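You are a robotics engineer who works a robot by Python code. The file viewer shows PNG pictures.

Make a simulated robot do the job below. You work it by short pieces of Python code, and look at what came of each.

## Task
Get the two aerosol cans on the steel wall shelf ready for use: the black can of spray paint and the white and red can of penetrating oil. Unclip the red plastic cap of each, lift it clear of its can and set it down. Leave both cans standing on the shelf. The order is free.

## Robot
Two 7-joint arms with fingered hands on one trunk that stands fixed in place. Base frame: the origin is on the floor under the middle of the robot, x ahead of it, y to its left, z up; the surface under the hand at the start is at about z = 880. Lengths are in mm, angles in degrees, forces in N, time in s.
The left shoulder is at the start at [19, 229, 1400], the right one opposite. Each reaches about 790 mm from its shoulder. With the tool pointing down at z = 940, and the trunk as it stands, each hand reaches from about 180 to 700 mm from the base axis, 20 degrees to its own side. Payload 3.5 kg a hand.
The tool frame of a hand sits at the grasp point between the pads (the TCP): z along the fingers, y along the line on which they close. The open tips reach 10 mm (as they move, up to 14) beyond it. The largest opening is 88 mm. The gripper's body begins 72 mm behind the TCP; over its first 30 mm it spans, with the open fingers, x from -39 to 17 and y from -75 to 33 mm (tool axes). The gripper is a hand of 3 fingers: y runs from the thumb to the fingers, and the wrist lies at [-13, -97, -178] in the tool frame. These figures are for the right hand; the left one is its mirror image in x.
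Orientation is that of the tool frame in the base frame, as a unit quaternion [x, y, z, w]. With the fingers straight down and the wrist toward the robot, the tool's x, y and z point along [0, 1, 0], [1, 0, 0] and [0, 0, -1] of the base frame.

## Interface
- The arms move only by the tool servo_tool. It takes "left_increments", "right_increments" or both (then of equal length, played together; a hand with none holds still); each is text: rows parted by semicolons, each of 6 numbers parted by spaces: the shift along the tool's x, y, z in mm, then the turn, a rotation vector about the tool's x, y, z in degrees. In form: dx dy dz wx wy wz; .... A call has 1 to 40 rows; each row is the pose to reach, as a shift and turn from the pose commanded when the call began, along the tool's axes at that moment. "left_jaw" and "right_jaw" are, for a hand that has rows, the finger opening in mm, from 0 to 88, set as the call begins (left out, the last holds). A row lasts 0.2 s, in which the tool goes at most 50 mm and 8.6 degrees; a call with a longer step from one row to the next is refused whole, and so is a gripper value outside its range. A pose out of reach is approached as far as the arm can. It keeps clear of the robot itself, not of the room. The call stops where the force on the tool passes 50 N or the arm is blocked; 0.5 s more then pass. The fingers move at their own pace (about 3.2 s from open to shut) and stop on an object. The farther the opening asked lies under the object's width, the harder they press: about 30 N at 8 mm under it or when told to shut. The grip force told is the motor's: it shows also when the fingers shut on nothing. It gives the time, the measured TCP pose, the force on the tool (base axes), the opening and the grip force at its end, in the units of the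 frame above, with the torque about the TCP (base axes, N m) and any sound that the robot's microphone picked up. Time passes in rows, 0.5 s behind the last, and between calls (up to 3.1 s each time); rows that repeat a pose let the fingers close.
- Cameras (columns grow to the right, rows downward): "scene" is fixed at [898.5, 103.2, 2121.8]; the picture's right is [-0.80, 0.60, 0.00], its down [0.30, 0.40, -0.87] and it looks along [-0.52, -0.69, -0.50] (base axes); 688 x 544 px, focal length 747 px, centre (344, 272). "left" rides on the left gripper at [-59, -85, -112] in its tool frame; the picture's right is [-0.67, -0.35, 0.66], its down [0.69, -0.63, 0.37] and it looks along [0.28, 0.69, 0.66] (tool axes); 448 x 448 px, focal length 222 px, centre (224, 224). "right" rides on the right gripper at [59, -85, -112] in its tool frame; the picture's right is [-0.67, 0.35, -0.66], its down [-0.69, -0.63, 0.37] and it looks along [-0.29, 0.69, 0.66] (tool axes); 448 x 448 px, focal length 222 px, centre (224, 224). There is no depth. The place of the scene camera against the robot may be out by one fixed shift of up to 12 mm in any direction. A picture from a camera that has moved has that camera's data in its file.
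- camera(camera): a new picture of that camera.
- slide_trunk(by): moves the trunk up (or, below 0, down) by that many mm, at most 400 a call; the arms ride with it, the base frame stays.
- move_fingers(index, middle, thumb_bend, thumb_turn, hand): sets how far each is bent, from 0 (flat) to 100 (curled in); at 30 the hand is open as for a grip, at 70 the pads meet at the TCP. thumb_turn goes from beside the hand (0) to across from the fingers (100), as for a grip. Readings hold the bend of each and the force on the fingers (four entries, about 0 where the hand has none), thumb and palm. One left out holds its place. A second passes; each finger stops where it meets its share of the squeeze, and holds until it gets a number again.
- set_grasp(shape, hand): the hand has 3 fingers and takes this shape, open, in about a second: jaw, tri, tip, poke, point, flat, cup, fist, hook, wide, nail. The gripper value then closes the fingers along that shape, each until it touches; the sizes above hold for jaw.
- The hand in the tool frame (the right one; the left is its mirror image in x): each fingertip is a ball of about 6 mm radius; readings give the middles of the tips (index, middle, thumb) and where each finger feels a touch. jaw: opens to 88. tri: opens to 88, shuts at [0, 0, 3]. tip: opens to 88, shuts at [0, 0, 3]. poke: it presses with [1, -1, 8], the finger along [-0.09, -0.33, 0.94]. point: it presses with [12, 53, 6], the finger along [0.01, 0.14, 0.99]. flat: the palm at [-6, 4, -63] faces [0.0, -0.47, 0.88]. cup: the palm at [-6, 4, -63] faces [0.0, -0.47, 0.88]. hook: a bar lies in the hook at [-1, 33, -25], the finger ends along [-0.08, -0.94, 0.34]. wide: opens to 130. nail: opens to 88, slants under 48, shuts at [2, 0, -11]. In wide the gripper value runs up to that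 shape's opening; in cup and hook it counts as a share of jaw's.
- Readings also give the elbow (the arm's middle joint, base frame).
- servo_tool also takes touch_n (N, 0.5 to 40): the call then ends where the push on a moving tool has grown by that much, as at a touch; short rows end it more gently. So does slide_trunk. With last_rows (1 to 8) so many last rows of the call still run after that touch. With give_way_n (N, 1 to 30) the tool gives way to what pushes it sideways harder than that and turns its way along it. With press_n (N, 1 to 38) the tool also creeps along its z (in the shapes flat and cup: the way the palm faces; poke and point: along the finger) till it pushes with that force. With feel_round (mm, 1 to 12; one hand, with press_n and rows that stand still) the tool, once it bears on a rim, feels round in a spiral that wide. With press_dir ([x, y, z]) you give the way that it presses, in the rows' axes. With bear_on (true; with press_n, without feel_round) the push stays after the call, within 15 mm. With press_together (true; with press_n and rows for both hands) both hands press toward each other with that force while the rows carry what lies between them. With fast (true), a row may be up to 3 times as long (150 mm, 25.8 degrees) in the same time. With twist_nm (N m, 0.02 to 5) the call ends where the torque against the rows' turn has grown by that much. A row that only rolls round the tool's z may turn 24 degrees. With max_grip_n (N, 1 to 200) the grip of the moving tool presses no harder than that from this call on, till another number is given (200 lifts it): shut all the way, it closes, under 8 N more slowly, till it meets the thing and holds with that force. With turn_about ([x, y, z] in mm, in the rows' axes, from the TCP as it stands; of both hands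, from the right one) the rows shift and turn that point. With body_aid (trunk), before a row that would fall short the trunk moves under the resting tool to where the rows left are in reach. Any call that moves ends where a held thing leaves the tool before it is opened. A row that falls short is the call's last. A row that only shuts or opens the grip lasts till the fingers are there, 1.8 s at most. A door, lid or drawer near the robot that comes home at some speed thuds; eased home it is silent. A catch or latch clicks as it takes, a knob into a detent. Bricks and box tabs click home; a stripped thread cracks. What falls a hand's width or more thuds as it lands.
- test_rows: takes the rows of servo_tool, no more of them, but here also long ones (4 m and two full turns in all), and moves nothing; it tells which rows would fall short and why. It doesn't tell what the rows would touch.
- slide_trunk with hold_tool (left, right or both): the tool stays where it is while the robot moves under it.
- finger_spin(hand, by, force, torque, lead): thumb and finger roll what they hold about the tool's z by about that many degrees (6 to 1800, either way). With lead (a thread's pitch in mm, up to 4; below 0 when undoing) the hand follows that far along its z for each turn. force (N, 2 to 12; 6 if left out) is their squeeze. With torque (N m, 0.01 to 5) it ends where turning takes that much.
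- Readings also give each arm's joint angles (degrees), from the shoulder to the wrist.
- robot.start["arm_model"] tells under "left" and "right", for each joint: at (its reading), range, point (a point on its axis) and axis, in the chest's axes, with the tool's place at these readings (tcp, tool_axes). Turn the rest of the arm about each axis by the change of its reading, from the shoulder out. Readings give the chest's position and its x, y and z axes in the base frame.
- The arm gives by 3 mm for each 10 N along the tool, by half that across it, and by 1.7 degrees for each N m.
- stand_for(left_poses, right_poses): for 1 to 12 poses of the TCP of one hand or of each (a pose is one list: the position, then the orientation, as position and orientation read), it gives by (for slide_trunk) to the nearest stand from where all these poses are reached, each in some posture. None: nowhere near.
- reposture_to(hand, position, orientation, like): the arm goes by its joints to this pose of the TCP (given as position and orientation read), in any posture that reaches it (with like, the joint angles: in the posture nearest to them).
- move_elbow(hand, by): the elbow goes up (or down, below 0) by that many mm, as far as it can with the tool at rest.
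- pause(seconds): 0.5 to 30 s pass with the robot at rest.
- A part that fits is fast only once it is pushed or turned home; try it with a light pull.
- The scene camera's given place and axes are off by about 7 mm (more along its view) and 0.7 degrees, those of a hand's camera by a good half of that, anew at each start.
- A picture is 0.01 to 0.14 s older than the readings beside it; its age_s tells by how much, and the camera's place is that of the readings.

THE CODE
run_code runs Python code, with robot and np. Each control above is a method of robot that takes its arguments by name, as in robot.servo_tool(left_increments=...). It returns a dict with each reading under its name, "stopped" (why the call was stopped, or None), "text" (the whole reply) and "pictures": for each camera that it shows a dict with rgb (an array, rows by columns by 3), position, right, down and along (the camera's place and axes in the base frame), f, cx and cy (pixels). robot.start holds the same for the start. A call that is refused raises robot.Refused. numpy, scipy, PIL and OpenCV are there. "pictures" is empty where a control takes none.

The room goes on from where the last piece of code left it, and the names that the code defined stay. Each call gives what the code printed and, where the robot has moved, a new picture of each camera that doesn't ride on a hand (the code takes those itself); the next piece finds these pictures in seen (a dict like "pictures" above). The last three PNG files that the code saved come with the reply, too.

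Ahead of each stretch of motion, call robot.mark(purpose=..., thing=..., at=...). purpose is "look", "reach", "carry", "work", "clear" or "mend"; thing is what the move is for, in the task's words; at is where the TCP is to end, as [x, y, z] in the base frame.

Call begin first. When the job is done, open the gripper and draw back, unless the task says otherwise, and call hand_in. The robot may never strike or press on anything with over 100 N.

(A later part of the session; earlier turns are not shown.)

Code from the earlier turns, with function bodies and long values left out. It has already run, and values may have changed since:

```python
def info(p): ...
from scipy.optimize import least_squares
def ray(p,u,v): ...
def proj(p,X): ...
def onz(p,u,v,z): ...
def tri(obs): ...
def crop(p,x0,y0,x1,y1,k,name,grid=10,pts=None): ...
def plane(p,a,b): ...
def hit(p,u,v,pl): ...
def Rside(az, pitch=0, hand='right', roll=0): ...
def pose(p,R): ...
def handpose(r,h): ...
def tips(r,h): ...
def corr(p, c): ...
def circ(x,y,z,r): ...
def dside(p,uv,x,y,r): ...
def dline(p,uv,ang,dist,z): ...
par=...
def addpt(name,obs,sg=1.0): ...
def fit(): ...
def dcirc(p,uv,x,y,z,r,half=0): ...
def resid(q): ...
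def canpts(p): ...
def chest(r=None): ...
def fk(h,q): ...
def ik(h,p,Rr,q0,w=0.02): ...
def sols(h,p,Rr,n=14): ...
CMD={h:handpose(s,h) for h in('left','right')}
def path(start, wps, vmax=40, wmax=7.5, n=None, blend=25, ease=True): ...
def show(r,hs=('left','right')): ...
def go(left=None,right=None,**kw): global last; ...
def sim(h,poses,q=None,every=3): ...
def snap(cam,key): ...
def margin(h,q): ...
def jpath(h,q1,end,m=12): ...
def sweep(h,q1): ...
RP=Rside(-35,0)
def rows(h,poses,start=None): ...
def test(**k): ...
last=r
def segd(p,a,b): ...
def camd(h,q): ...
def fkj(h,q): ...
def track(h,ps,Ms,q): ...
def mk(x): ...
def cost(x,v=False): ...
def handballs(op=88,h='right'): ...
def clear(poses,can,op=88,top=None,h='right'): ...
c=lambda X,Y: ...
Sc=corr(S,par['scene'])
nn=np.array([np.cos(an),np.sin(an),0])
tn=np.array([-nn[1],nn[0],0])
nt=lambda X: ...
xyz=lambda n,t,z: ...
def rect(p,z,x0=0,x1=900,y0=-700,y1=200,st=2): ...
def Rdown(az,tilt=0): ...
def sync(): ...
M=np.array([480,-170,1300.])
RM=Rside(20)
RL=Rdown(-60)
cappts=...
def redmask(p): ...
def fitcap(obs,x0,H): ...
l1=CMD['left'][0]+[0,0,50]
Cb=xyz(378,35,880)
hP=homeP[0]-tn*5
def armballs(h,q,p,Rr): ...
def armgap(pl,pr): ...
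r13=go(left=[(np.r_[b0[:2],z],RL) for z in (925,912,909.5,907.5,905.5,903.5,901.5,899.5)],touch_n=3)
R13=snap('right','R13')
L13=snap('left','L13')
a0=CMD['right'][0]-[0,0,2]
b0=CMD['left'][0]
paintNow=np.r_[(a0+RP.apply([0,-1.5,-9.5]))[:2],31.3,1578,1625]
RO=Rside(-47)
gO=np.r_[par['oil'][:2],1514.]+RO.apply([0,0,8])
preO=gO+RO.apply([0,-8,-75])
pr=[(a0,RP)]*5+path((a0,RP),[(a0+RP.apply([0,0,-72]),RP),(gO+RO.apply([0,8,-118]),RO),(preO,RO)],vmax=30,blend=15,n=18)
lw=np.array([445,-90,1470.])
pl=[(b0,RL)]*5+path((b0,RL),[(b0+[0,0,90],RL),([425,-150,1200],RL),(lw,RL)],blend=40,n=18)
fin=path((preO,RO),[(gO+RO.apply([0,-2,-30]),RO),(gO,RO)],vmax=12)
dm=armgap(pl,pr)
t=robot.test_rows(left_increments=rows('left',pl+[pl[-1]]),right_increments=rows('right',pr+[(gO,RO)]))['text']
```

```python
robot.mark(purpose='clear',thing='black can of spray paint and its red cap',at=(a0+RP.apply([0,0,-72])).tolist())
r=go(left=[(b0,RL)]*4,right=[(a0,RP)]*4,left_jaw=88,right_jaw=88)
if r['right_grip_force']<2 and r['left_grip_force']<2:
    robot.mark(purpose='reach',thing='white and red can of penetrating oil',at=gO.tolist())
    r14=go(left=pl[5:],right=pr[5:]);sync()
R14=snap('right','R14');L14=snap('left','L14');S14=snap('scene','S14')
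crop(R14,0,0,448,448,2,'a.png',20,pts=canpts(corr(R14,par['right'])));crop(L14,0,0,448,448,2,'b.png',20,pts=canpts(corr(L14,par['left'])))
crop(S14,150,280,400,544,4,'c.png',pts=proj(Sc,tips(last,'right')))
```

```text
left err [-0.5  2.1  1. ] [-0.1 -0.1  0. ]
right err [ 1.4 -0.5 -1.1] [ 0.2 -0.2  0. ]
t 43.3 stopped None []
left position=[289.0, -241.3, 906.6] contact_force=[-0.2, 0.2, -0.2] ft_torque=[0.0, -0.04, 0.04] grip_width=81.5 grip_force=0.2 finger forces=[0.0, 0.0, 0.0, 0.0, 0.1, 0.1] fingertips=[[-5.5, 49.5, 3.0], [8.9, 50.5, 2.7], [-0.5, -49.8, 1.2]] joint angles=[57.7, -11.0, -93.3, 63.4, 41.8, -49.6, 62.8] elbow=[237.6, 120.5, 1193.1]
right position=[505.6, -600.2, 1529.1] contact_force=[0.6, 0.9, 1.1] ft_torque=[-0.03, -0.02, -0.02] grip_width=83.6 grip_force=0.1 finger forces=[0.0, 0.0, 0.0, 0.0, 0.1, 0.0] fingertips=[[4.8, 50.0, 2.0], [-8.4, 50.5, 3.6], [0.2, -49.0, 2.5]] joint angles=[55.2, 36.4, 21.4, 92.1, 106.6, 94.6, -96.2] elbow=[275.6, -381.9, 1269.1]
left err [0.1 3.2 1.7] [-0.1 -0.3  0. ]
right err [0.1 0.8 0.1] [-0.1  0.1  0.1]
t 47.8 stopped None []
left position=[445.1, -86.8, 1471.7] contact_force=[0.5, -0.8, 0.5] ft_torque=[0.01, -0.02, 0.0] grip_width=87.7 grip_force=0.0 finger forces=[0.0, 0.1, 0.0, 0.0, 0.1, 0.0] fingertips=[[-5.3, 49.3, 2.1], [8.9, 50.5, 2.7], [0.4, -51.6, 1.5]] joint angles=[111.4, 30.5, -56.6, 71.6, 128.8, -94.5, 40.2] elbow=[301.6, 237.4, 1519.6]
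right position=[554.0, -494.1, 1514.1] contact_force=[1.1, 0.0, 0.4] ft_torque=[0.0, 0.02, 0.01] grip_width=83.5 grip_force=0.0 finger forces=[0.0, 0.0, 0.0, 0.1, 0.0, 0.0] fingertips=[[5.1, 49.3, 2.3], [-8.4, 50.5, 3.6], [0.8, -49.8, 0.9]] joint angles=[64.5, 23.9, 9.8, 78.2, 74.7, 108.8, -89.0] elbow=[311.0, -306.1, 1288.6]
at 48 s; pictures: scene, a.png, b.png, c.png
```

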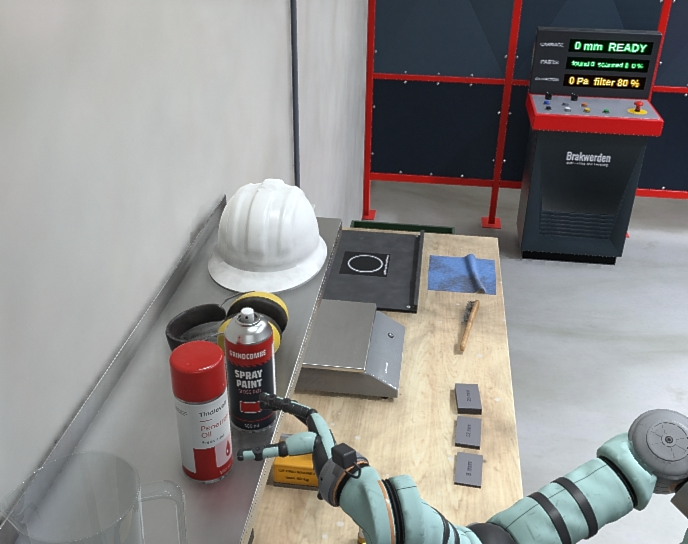

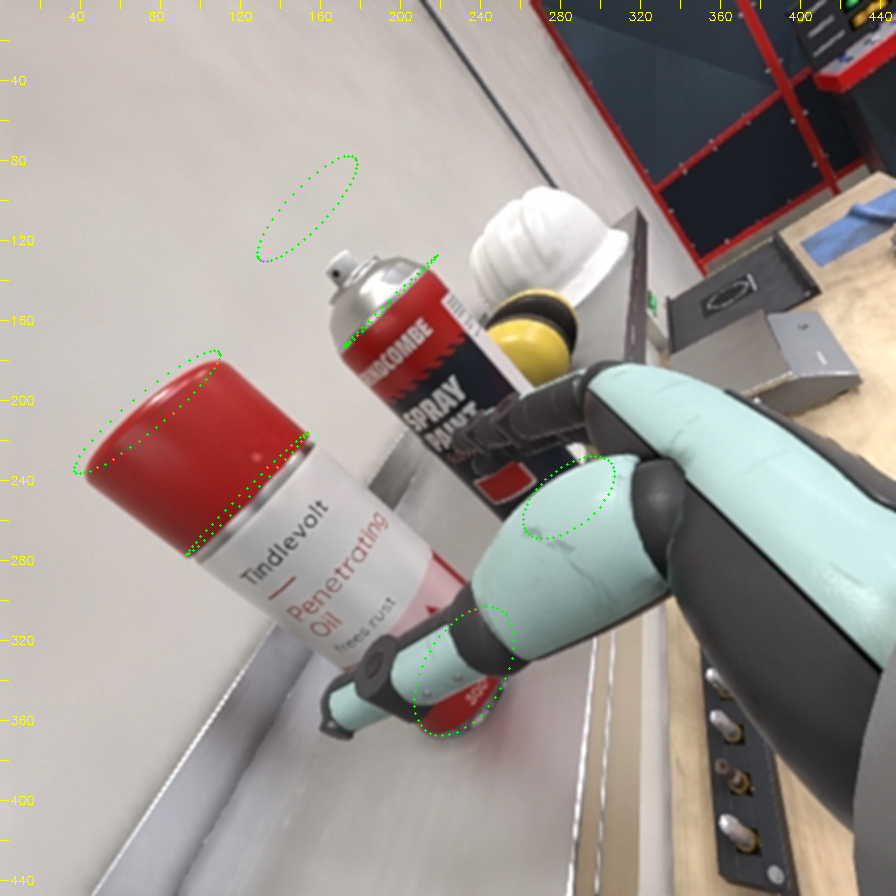

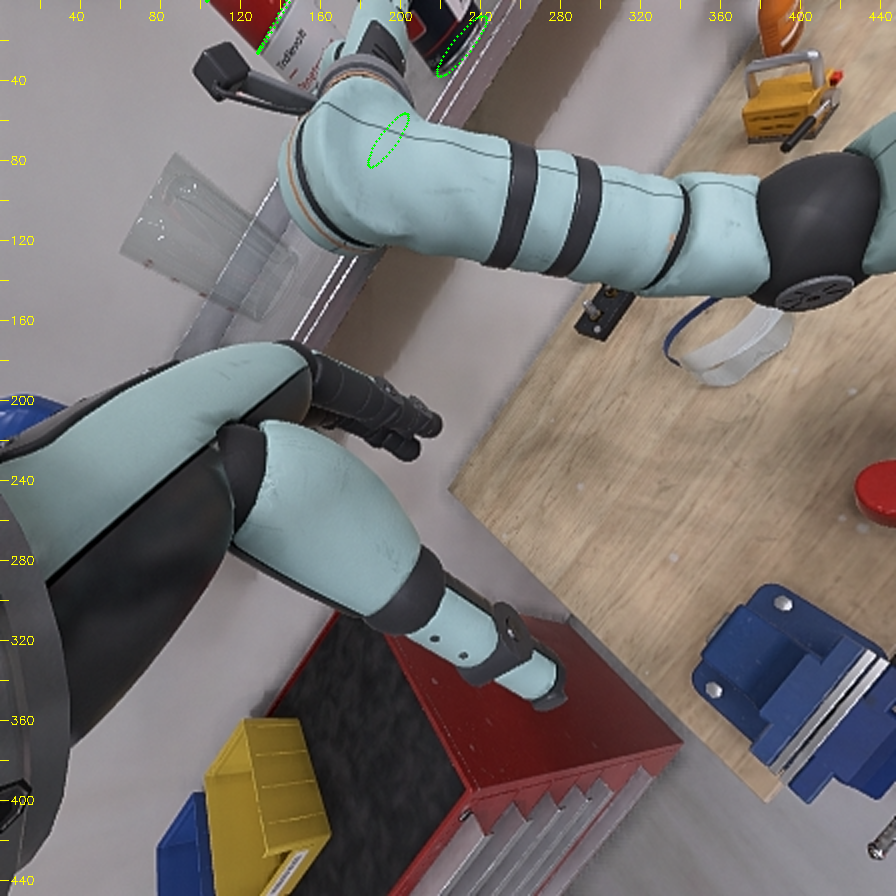

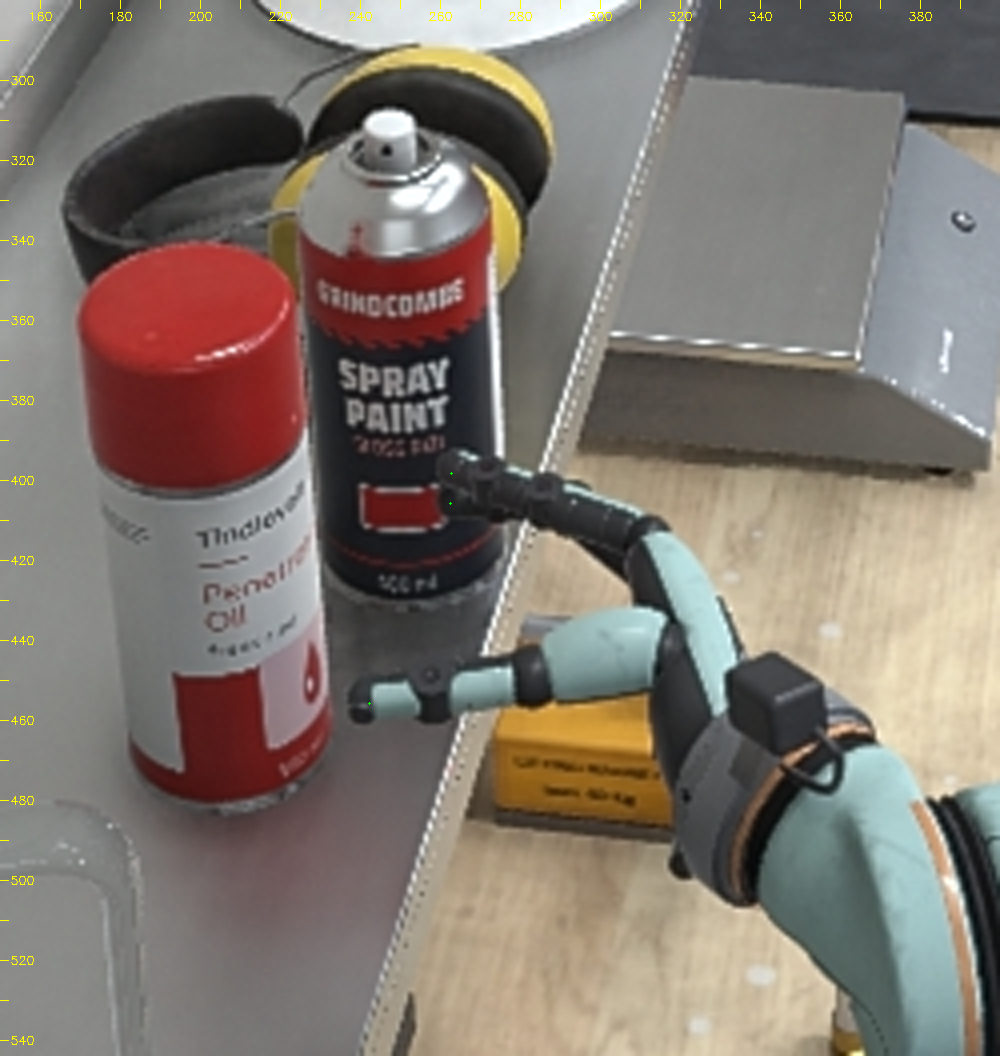

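```python
gO=np.r_[par['oil'][:2],1513.]+RO.apply([0,0,7])
robot.mark(purpose='reach',thing='white and red can of penetrating oil',at=gO.tolist())
r15=go(right=path(CMD['right'],[(gO+RO.apply([0,-2,-30]),RO),(gO,RO)],vmax=17,blend=10));sync()
e=RO.inv().apply(CMD['right'][0]-gO);print(e)
if not r15['stopped'] and max(r15['right_finger forces'])<0.6 and np.abs(e).max()<4:
    r16=go(right=[(gO,RO)]*6,right_jaw=42);sync();print(r16.get('right_touch'))
R16=snap('right','R16');S16=snap('scene','S16')
crop(R16,0,0,448,448,2,'a.png',20,pts=canpts(corr(R16,par['right'])))
crop(S16,150,280,400,544,4,'c.png',pts=proj(Sc,tips(last,'right')))
```

```text
right err [ 0.9 -2.6 -0.4] [-0. -0. -0.]
t 49.6 stopped None []
right position=[599.4, -557.0, 1512.6] contact_force=[0.6, 0.5, -1.0] ft_torque=[0.01, 0.02, 0.0] grip_width=83.5 grip_force=0.0 finger forces=[0.1, 0.0, 0.0, 0.0, 0.1, 0.0] fingertips=[[5.1, 49.3, 2.3], [-8.4, 50.5, 3.6], [0.8, -49.8, 0.9]] joint angles=[71.0, 31.9, 7.5, 56.3, 85.1, 99.1, -71.8] elbow=[313.6, -331.7, 1335.2]
[-0.4  1.1  2.5]
right err [0.5 0.3 0.7] [-0.1  0.1  0.1]
t 51.1 stopped None []
right position=[599.0, -554.1, 1513.7] contact_force=[1.9, -0.2, 0.8] ft_torque=[0.0, 0.0, 0.02] grip_width=53.4 grip_force=30.1 finger forces=[19.6, 10.7, 0.0, 0.0, 30.3, 0.1] fingertips=[[5.0, 36.2, 3.6], [-9.4, 37.5, 2.6], [0.2, -33.1, 3.4]] joint angles=[70.8, 31.6, 7.5, 57.0, 84.8, 99.5, -72.5] elbow=[313.9, -333.4, 1335.2]
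[[5.1, 34.8, 1.5], [-8.8, 33.9, 2.5], [0.2, -31.6, -1.2]]
at 51 s; pictures: scene, a.png, c.png
```

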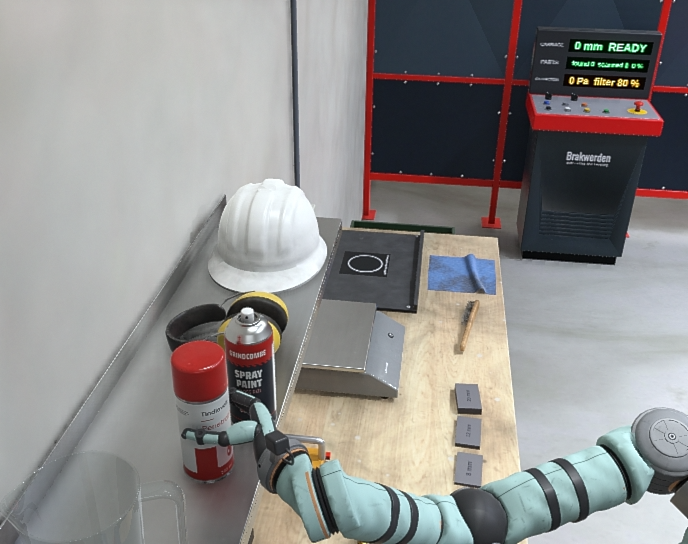

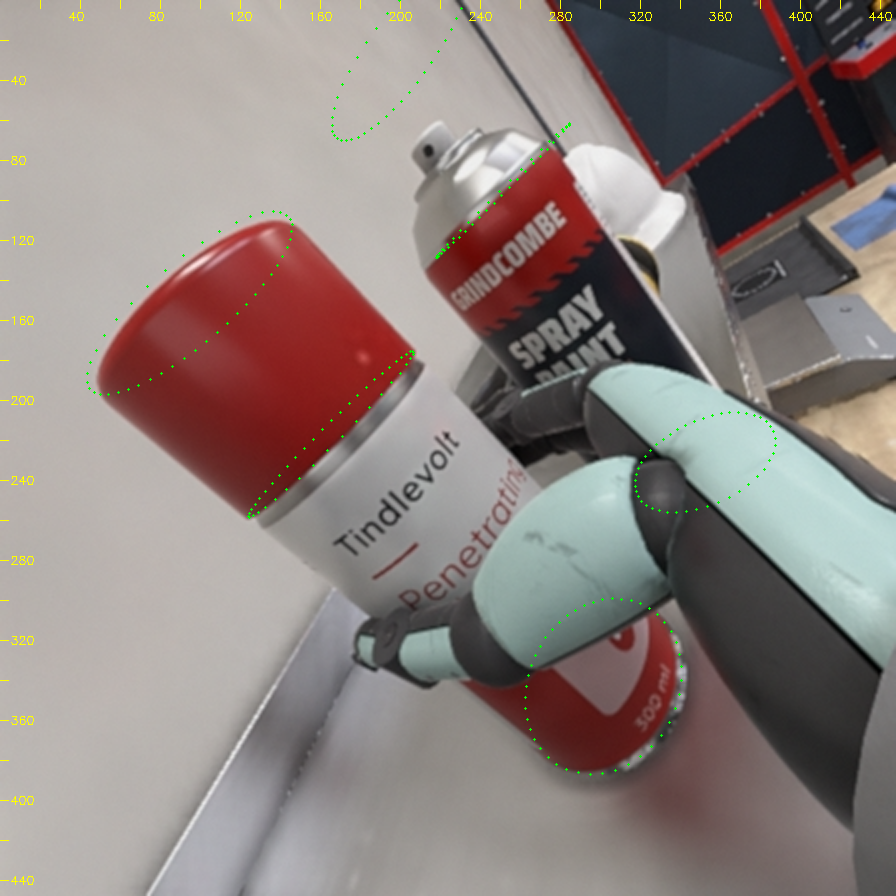

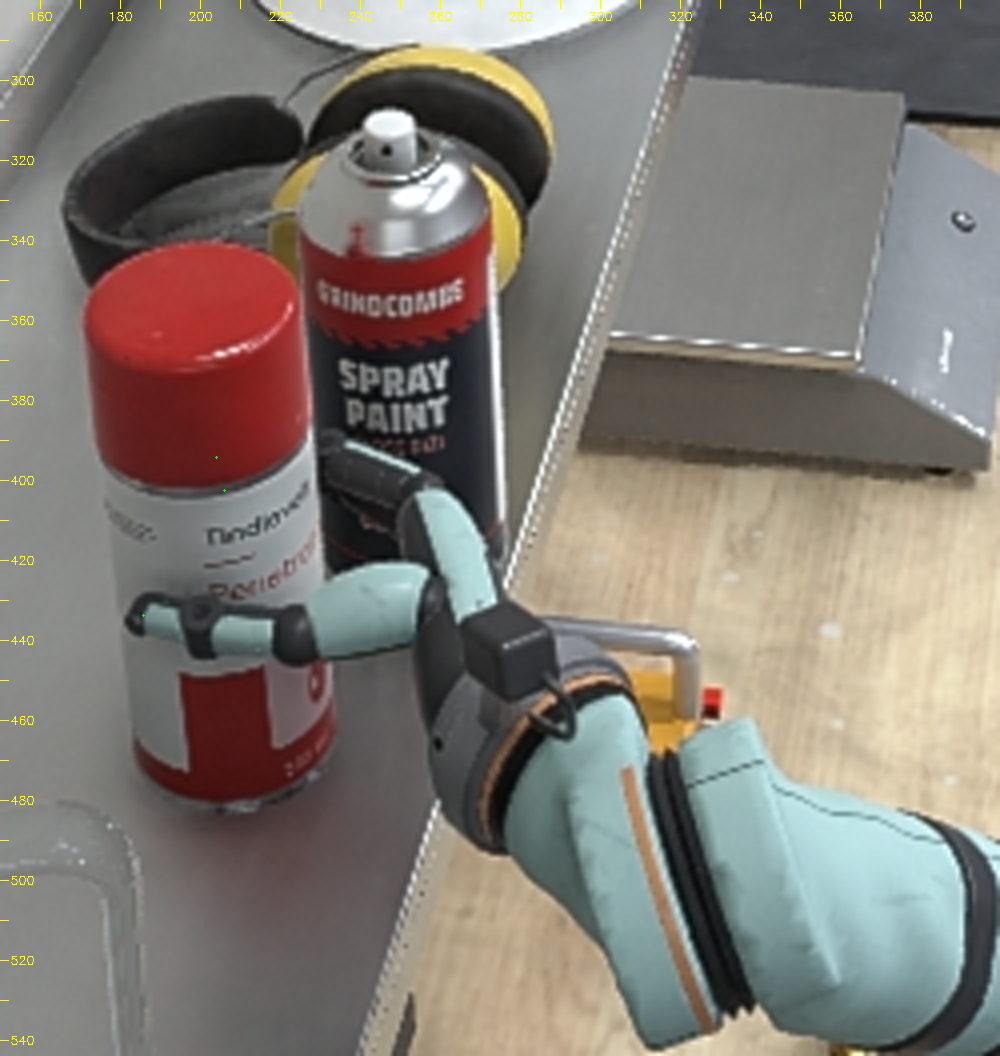

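```python
homeO=CMD['right'][0].copy()
capT=np.array([70,-.5,-9.]);cap=M+RM.apply(capT)
pr=path(CMD['right'],[(homeO+[0,0,20],RO),(homeO+[0,0,20]-nn*60+tn*10,RO),(homeO+[0,0,16]-nn*135+tn*10,Rside(-35)),(M,RM)],vmax=36,blend=16,n=19)
pl=[CMD['left']]*11+path(CMD['left'],[(cap+[0,0,75],RL)],n=8)
dm=armgap(pl,pr);print(dm)
dc=[round(float(clear([l],[*(r_[0]+r_[1].apply(capT))[:2],32,0,r_[0][2]+94],h='left')[0])) for l,r_ in zip(pl,pr)];print(dc,clear(pr,paintNow,60))
t=robot.test_rows(left_increments=rows('left',pl),right_increments=rows('right',pr))['text'];print(t)
if 'every row' in t and min(dm)>40 and min(dc)>25:
    robot.mark(purpose='carry',thing='white and red can of penetrating oil',at=M.tolist())
    r17=go(left=pl,right=pr);sync()
    R17=snap('right','R17');L17=snap('left','L17')
    crop(R17,0,0,448,448,2,'a.png',20,pts=cappts(corr(R17,par['right']),r17,capT,31.8,22.5))
    crop(L17,0,0,448,448,2,'b.png',20,pts=cappts(corr(L17,par['left']),r17,capT,31.8,22.5))
```

```text
[164, 155, 135, 113, 96, 84, 76, 72, 75, 82, 74, 69, 69, 74, 80, 83, 94, 106, 112]
[389, 378, 350, 322, 297, 272, 249, 226, 203, 180, 157, 129, 96, 61, 27, 11, 26, 37, 44] [ 16.6  17.2  27.8  39.2  52.1  70.8  92.7 115.  137.6 160.4 182.5 203.1 223.6 244.3 265.4 286.8 308.6 324.1 331.4]
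every row is in reach
left fingertips at the last pose, as now bent (base frame): [[492.0, -219.0, 1442.0], [504.0, -212.0, 1441.0], [446.0, -130.0, 1443.0]]
right fingertips at the last pose, as now bent (base frame): [[497.0, -201.0, 1303.0], [497.0, -202.0, 1289.0], [473.0, -137.0, 1298.0]]
at 51 s; pictures: scene
```

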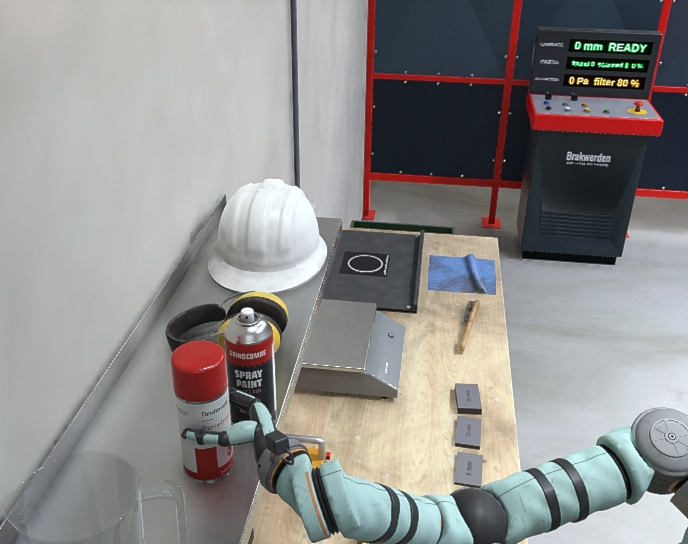

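```python
pr=pr[:19]+[pr[18]]
pl=[CMD['left']]*14+path(CMD['left'],[(cap+[0,0,75],RL)],n=6)
dm=armgap(pl,pr);print(dm)
dc=[round(float(clear([l],[*(r_[0]+r_[1].apply(capT))[:2],32,0,r_[0][2]+94],h='left')[0])) for l,r_ in zip(pl,pr)];print(dc)
t=robot.test_rows(left_increments=rows('left',pl),right_increments=rows('right',pr))['text'];print(t)
if 'every row' in t and min(dm)>40 and min(dc)>25:
    robot.mark(purpose='carry',thing='white and red can of penetrating oil',at=M.tolist())
    r17=go(left=pl,right=pr);sync()
    R17=snap('right','R17');L17=snap('left','L17')
    crop(R17,0,0,448,448,2,'a.png',20,pts=cappts(corr(R17,par['right']),r17,capT,31.8,22.5))
    crop(L17,0,0,448,448,2,'b.png',20,pts=cappts(corr(L17,par['left']),r17,capT,31.8,22.5))
```

```text
[164, 155, 135, 113, 96, 84, 76, 72, 75, 82, 74, 72, 75, 80, 87, 97, 98, 105, 111, 112]
[389, 378, 350, 322, 297, 272, 249, 226, 203, 180, 157, 134, 111, 92, 65, 36, 35, 41, 44, 44]
every row is in reach
left fingertips at the last pose, as now bent (base frame): [[492.0, -219.0, 1442.0], [504.0, -212.0, 1441.0], [446.0, -130.0, 1443.0]]
right fingertips at the last pose, as now bent (base frame): [[497.0, -201.0, 1303.0], [497.0, -202.0, 1289.0], [473.0, -137.0, 1298.0]]
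left err [ 0.5 -3.2  0.1] [ 0.1  0.  -0.1]
right err [ 1.3  3.3 -1.8] [ 0.3 -0.2 -0.4]
t 55.4 stopped None []
left position=[471.9, -175.8, 1445.1] contact_force=[-0.3, 0.1, 0.3] ft_torque=[0.0, -0.02, 0.0] grip_width=87.7 grip_force=0.0 finger forces=[0.0, 0.0, 0.1, 0.1, 0.0, 0.0] fingertips=[[-5.3, 49.3, 2.1], [8.9, 50.5, 2.7], [0.4, -51.6, 1.5]] joint angles=[115.0, 11.6, -57.2, 46.7, 123.1, -90.9, 30.8] elbow=[289.5, 140.4, 1508.2]
right position=[481.3, -166.7, 1298.2] contact_force=[-0.1, 0.2, -3.2] ft_torque=[0.0, -0.01, 0.02] grip_width=50.8 grip_force=30.5 finger forces=[19.9, 10.8, 0.0, 0.0, 30.2, 0.1] fingertips=[[5.0, 36.3, 3.6], [-9.6, 37.9, 3.3], [-0.8, -33.5, 2.3]] joint angles=[20.4, 16.9, -28.3, 131.7, 109.0, 94.1, -74.5] elbow=[143.8, -306.5, 1097.6]
at 55 s; pictures: scene, a.png, b.png
```

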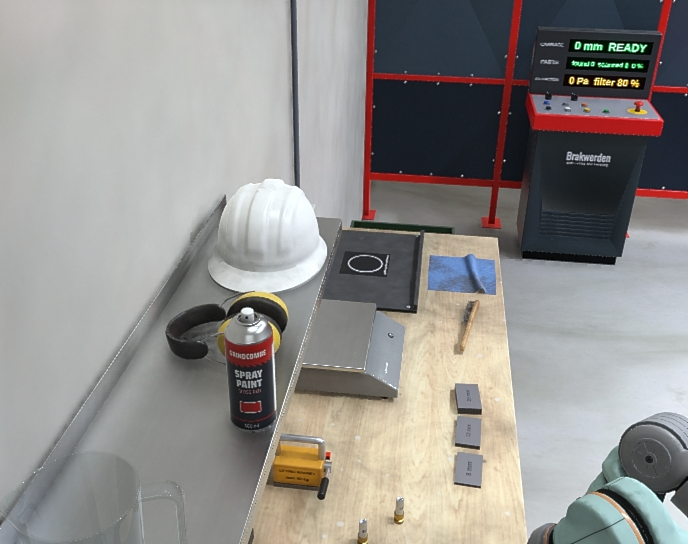

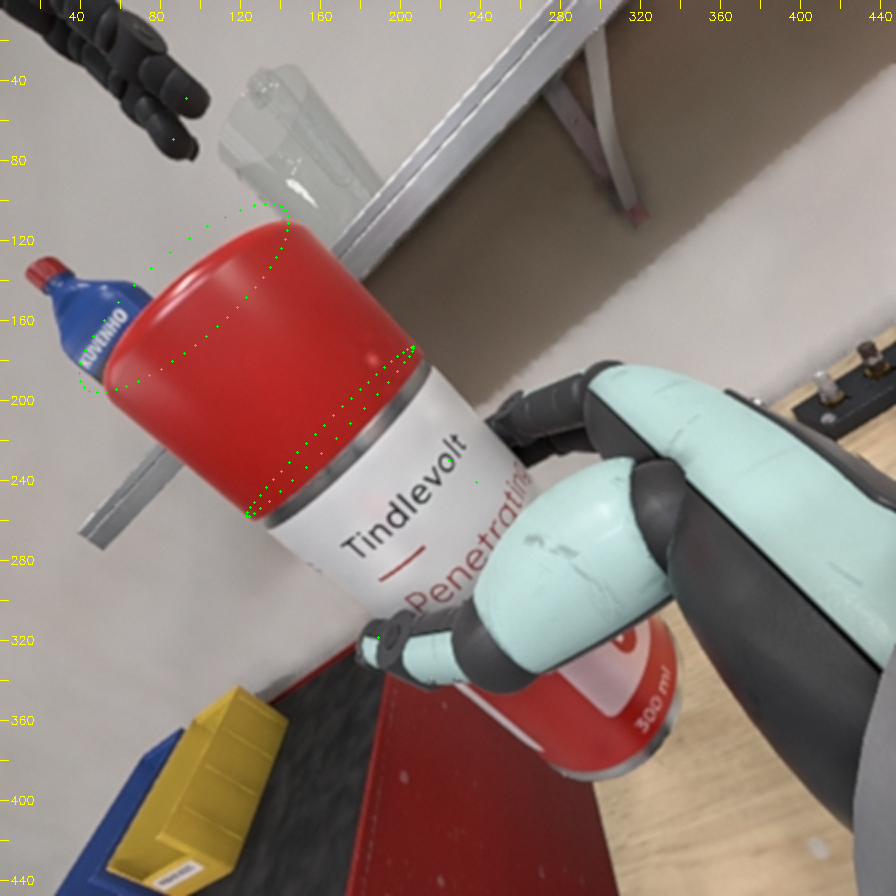

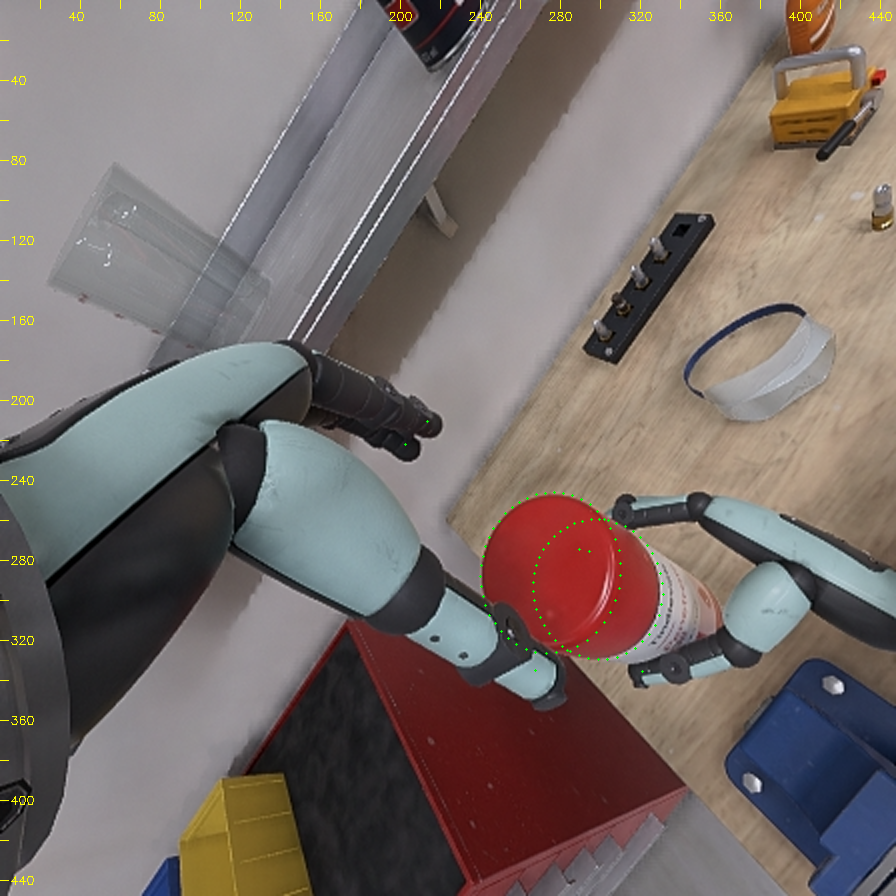

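```python
from scipy.ndimage import map_coordinates,gaussian_filter
def refine(p,uv,nrm,w=4):
    ts=np.arange(-w,w+.01,.1);nrm=np.array(nrm)/np.linalg.norm(nrm);Q=np.array(uv)+ts[:,None]*nrm
    V=np.stack([map_coordinates(gaussian_filter(p['rgb'][...,k].astype(float),.7),[Q[:,1]-.5,Q[:,0]-.5],order=3) for k in range(3)],1)
    return Q[np.linalg.norm(np.gradient(V,axis=0),axis=1).argmax()]
def axisfit(obs,r):
    p_,R_=handpose(r,'right')
    def f(x):
        c_=p_+R_.apply([0,x[0],x[1]]);a=R_.apply([1,np.tan(np.radians(x[2])),np.tan(np.radians(x[3]))]);a/=np.linalg.norm(a);out=[]
        for p,uv,rad in obs:
            o,d=ray(p,*uv);n=np.cross(d,a);n/=np.linalg.norm(n);out.append(abs((c_-o)@n)-rad)
        return out
    o=least_squares(f,[0,-8,0,0]);print('y,z,tilt_y,tilt_z',o.x,o.fun);return o.x
R16c=corr(R16,par['right']);R17c=corr(R17,par['right']);L17c=corr(L17,par['left'])
o16=[(R16c,refine(R16,(u/2,v/2),(1,-1)),31.7) for u,v in[(315,243),(405,340),(120,413),(240,512),(480,702),(535,748)]]
o17=[(R17c,refine(R17,(u/2,v/2),(1,-1)),31.7) for u,v in[(318,242),(408,337),(125,413),(240,510),(480,706),(540,754)]]
_=axisfit(o16+[(corr(S16,par['scene']),refine(S16,uv,(1,0)),31.7) for uv in[(172.5,370),(227,370),(183,462)]],r16)
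_=axisfit(o17+[(L17c,refine(L17,(u/2,v/2),nr,3),31.7) for u,v,nr in[(690,572,(1,-1)),(705,590,(1,-1)),(600,659,(0,1))]],r17)
crop(L17,230,230,380,360,6,'b.png');crop(R17,30,90,370,410,3,'a.png')
```

```text
y,z,tilt_y,tilt_z [ 0.1 -8.6 -0.9 -0.8] [-0.4 -0.2 -0.5  0.4 -0.2  0.1 -0.1  0.3  0. ]
y,z,tilt_y,tilt_z [ 0.3 -7.1 -1.2 -3.6] [-1.3  0.5 -0.4 -0.   0.4 -0.3  1.7 -1.2 -0.2]
at 55 s; pictures: b.png, a.png
```

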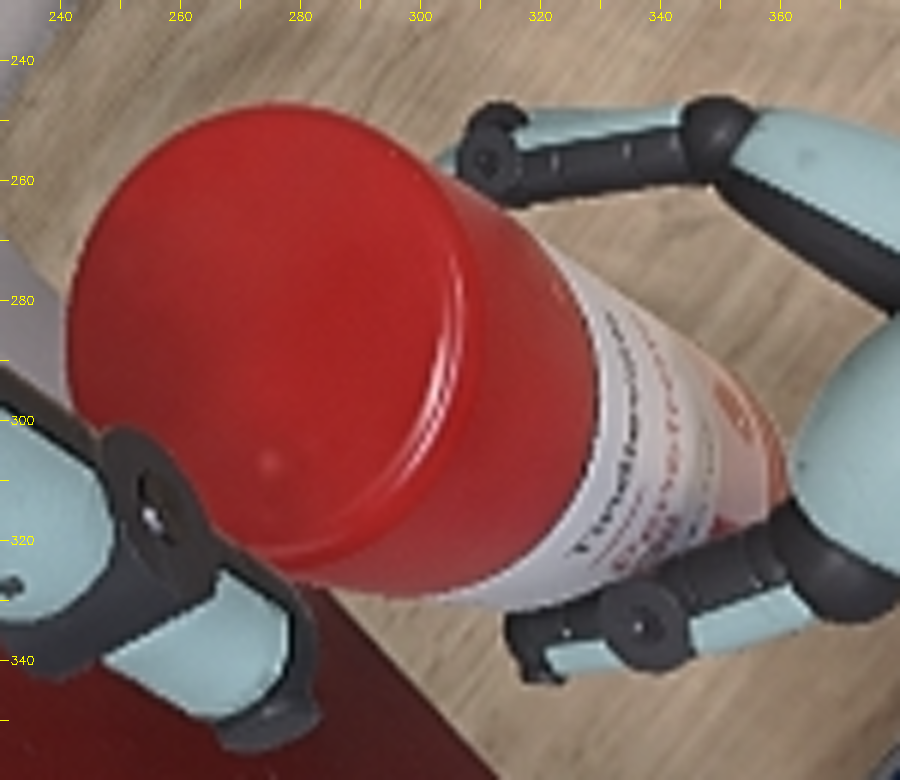

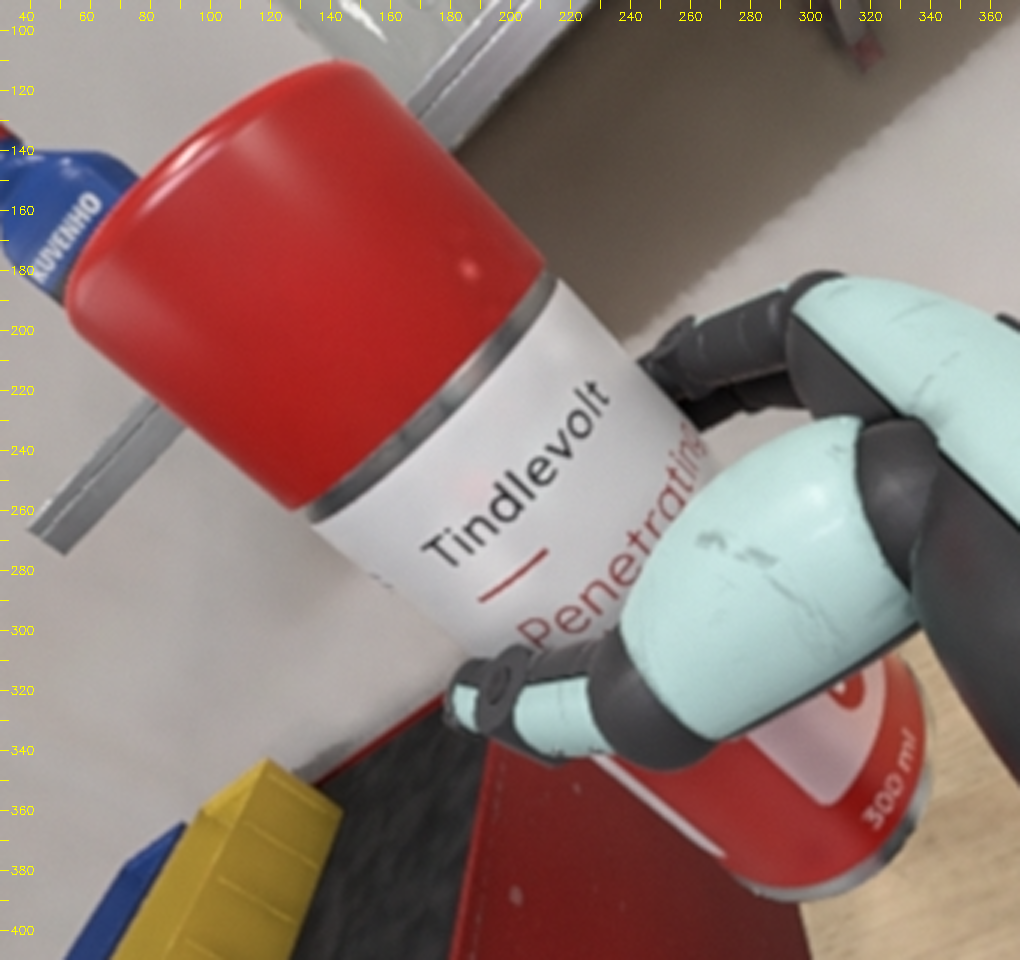

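```python
pR,RR=handpose(r17,'right')
gL=pR+RR.apply([69,0.3,-9])-RL.apply([1.3,0,0])
robot.mark(purpose='reach',thing='red cap of the white and red can of penetrating oil',at=gL.tolist())
r18=go(left=path(CMD['left'],[(gL+[0,0,40],RL),(gL,RL)],vmax=22,blend=8));sync()
print(r18['right_position'],r18['right_contact_force'])
if np.linalg.norm(r18['left_contact_force'])<3 and not r18['stopped'] and max(r18['left_finger forces'])<.6:
    gL=gL+(np.array(r18['right_position'])-pR)
    r19=go(left=[(gL,RL)]*6,left_jaw=42);sync();show(r19,['right']);print(r19.get('left_touch'))
    ff=r19['left_finger forces']
    if ff[0]>3 and ff[1]>3 and ff[4]>20 and np.linalg.norm(r19['left_contact_force'])<6:
        l0,RL0=CMD['left']
        robot.mark(purpose='work',thing='red cap of the white and red can of penetrating oil',at=(l0+[0,0,16]).tolist())
        r20=go(left=[(l0+[0,0,z],RL0) for z in (2,4.5,7,9.5,12,14.5,16)]);show(r20,['right'])
R20=snap('right','R20');L20=snap('left','L20')
crop(R20,0,0,448,448,2,'a.png',20);crop(L20,0,0,448,448,2,'b.png',20)
```

```text
left err [ 0.8  2.7 -0.4] [ 0.  -0.1  0. ]
t 57.1 stopped None []
left position=[472.4, -168.3, 1366.8] contact_force=[-0.4, -0.2, 0.9] ft_torque=[-0.05, -0.01, 0.01] grip_width=88.0 grip_force=0.1 finger forces=[1.0, 0.0, 0.1, 0.0, 0.0, 0.0] fingertips=[[-5.1, 50.6, 1.7], [8.9, 50.5, 2.7], [0.4, -51.6, 1.5]] joint angles=[104.9, 15.5, -60.8, 62.9, 113.6, -82.2, 35.2] elbow=[316.1, 174.3, 1467.7]
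[481.1, -166.8, 1298.1] [0.4, 1.5, -3.7]
at 57 s; pictures: scene, a.png, b.png
```

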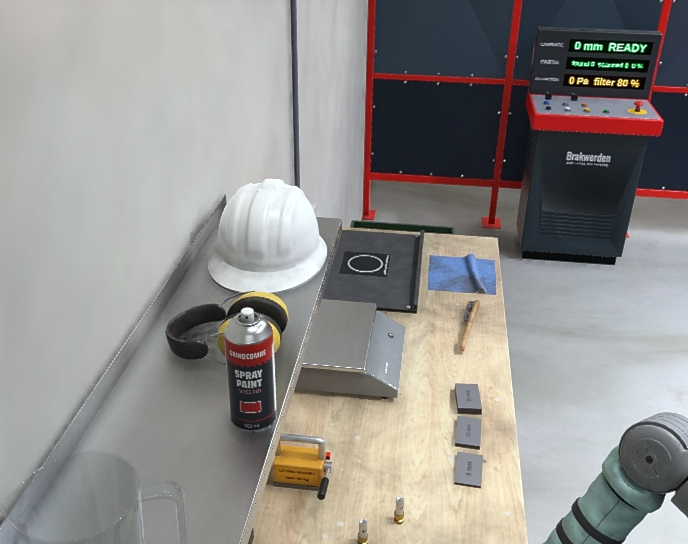

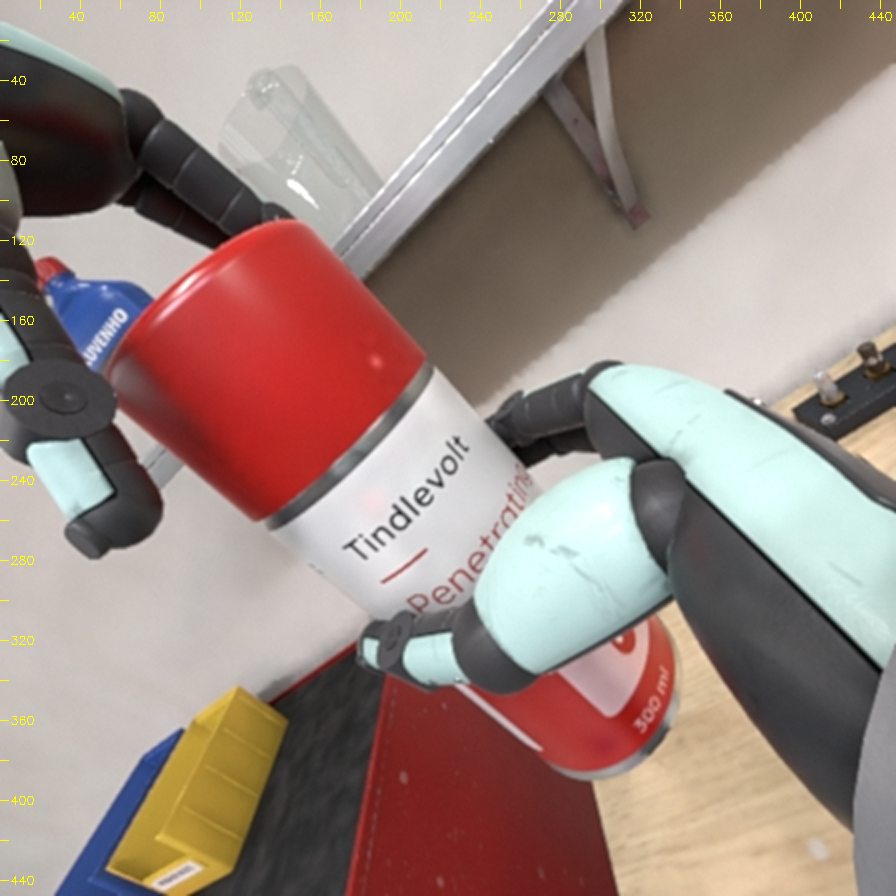

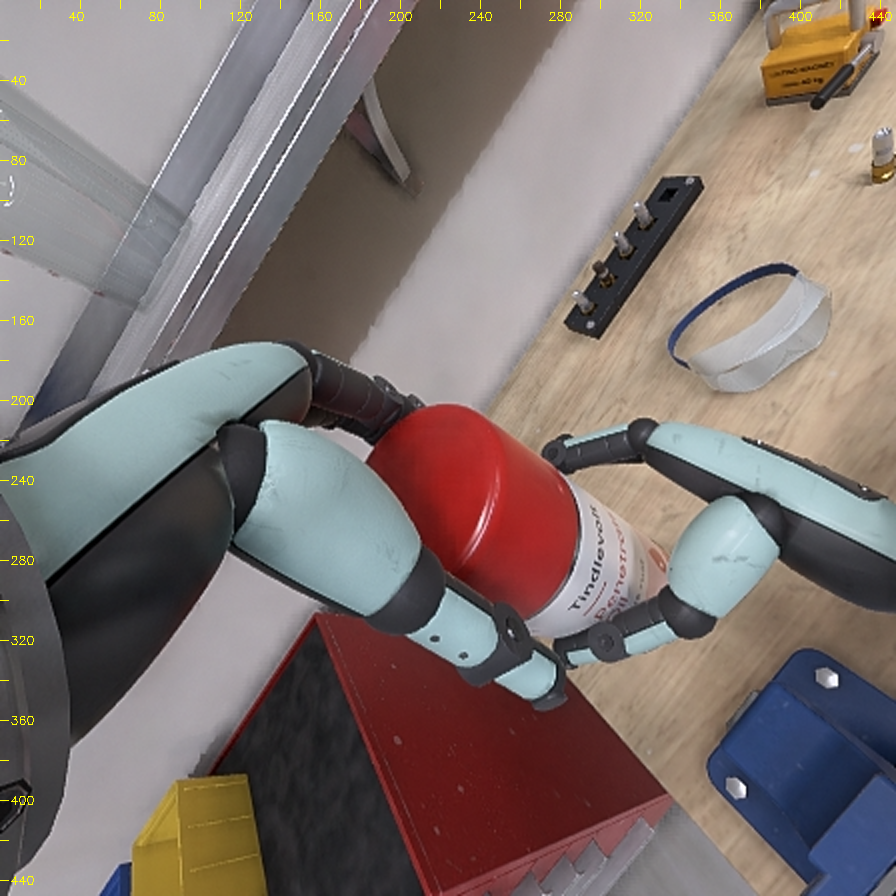

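```python
gL=CMD['left'][0]+RL.apply([-1,4,0])
robot.mark(purpose='reach',thing='red cap of the white and red can of penetrating oil',at=gL.tolist())
r19=go(left=[(gL,RL)]*6,left_jaw=42);sync();show(r19,['right']);print(r19.get('left_touch'))
ff=r19['left_finger forces']
if ff[0]>3 and ff[1]>3 and ff[4]>20 and np.linalg.norm(r19['left_contact_force'])<7:
    l0,RL0=CMD['left']
    robot.mark(purpose='work',thing='red cap of the white and red can of penetrating oil',at=(l0+[0,0,16]).tolist())
    r20=go(left=[(l0+[0,0,z],RL0) for z in (2,4.5,7,9.5,12,14.5,16)]);show(r20,['right'])
R20=snap('right','R20');L20=snap('left','L20')
crop(R20,0,0,448,448,2,'a.png',20);crop(L20,0,0,448,448,2,'b.png',20)
```

```text
left err [-0.7 -0.1 -2.1] [ 0.3 -0.1 -0.1]
t 58.5 stopped None []
left position=[472.8, -172.4, 1364.7] contact_force=[-0.6, 2.0, 0.1] ft_torque=[0.1, 0.02, -0.01] grip_width=59.8 grip_force=30.2 finger forces=[19.9, 11.0, 0.0, 0.0, 32.3, 0.1] fingertips=[[-5.1, 37.5, 4.9], [10.0, 36.0, 3.0], [-0.3, -35.0, 3.8]] joint angles=[105.2, 14.5, -60.8, 61.3, 113.8, -82.4, 34.5] elbow=[317.0, 166.1, 1463.2]
t 58.5 stopped None []
right position=[482.1, -168.0, 1299.4] contact_force=[1.0, -1.9, -3.6] ft_torque=[-0.01, -0.03, 0.06] grip_width=50.1 grip_force=29.8 finger forces=[20.3, 11.0, 0.0, 0.0, 29.6, 0.0] fingertips=[[5.0, 36.3, 3.6], [-9.6, 37.9, 3.3], [-0.8, -33.5, 2.3]] joint angles=[20.3, 17.1, -28.2, 131.9, 109.2, 94.0, -74.5] elbow=[143.4, -308.0, 1096.8]
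[[-4.8, 31.7, -20.9], [9.0, 32.2, 3.1], [-0.2, -31.8, 2.3]]
left err [-0.1 -0.9  1. ] [-0.3  0.1 -0. ]
t 60.1 stopped None ['heard: pop']
left position=[472.7, -173.3, 1381.7] contact_force=[-0.3, 0.8, 0.6] ft_torque=[0.02, -0.02, 0.01] grip_width=56.9 grip_force=30.4 finger forces=[19.7, 11.3, 0.0, 0.0, 31.8, 0.0] fingertips=[[-5.1, 37.5, 4.9], [10.0, 36.0, 3.0], [-0.3, -35.0, 3.8]] joint angles=[106.9, 14.2, -59.8, 59.3, 115.4, -83.9, 34.2] elbow=[310.9, 162.5, 1472.3]
t 60.1 stopped None ['heard: pop']
right position=[482.1, -167.7, 1299.3] contact_force=[0.9, -0.1, -2.8] ft_torque=[0.02, -0.05, 0.02] grip_width=50.1 grip_force=30.4 finger forces=[20.4, 10.2, 0.0, 0.0, 30.1, 0.0] fingertips=[[5.0, 36.3, 3.6], [-9.6, 37.9, 3.3], [-0.1, -32.8, 1.8]] joint angles=[20.3, 17.0, -28.2, 131.8, 109.1, 94.1, -74.5] elbow=[143.4, -308.0, 1096.8]
at 60 s; pictures: scene, a.png, b.png
```

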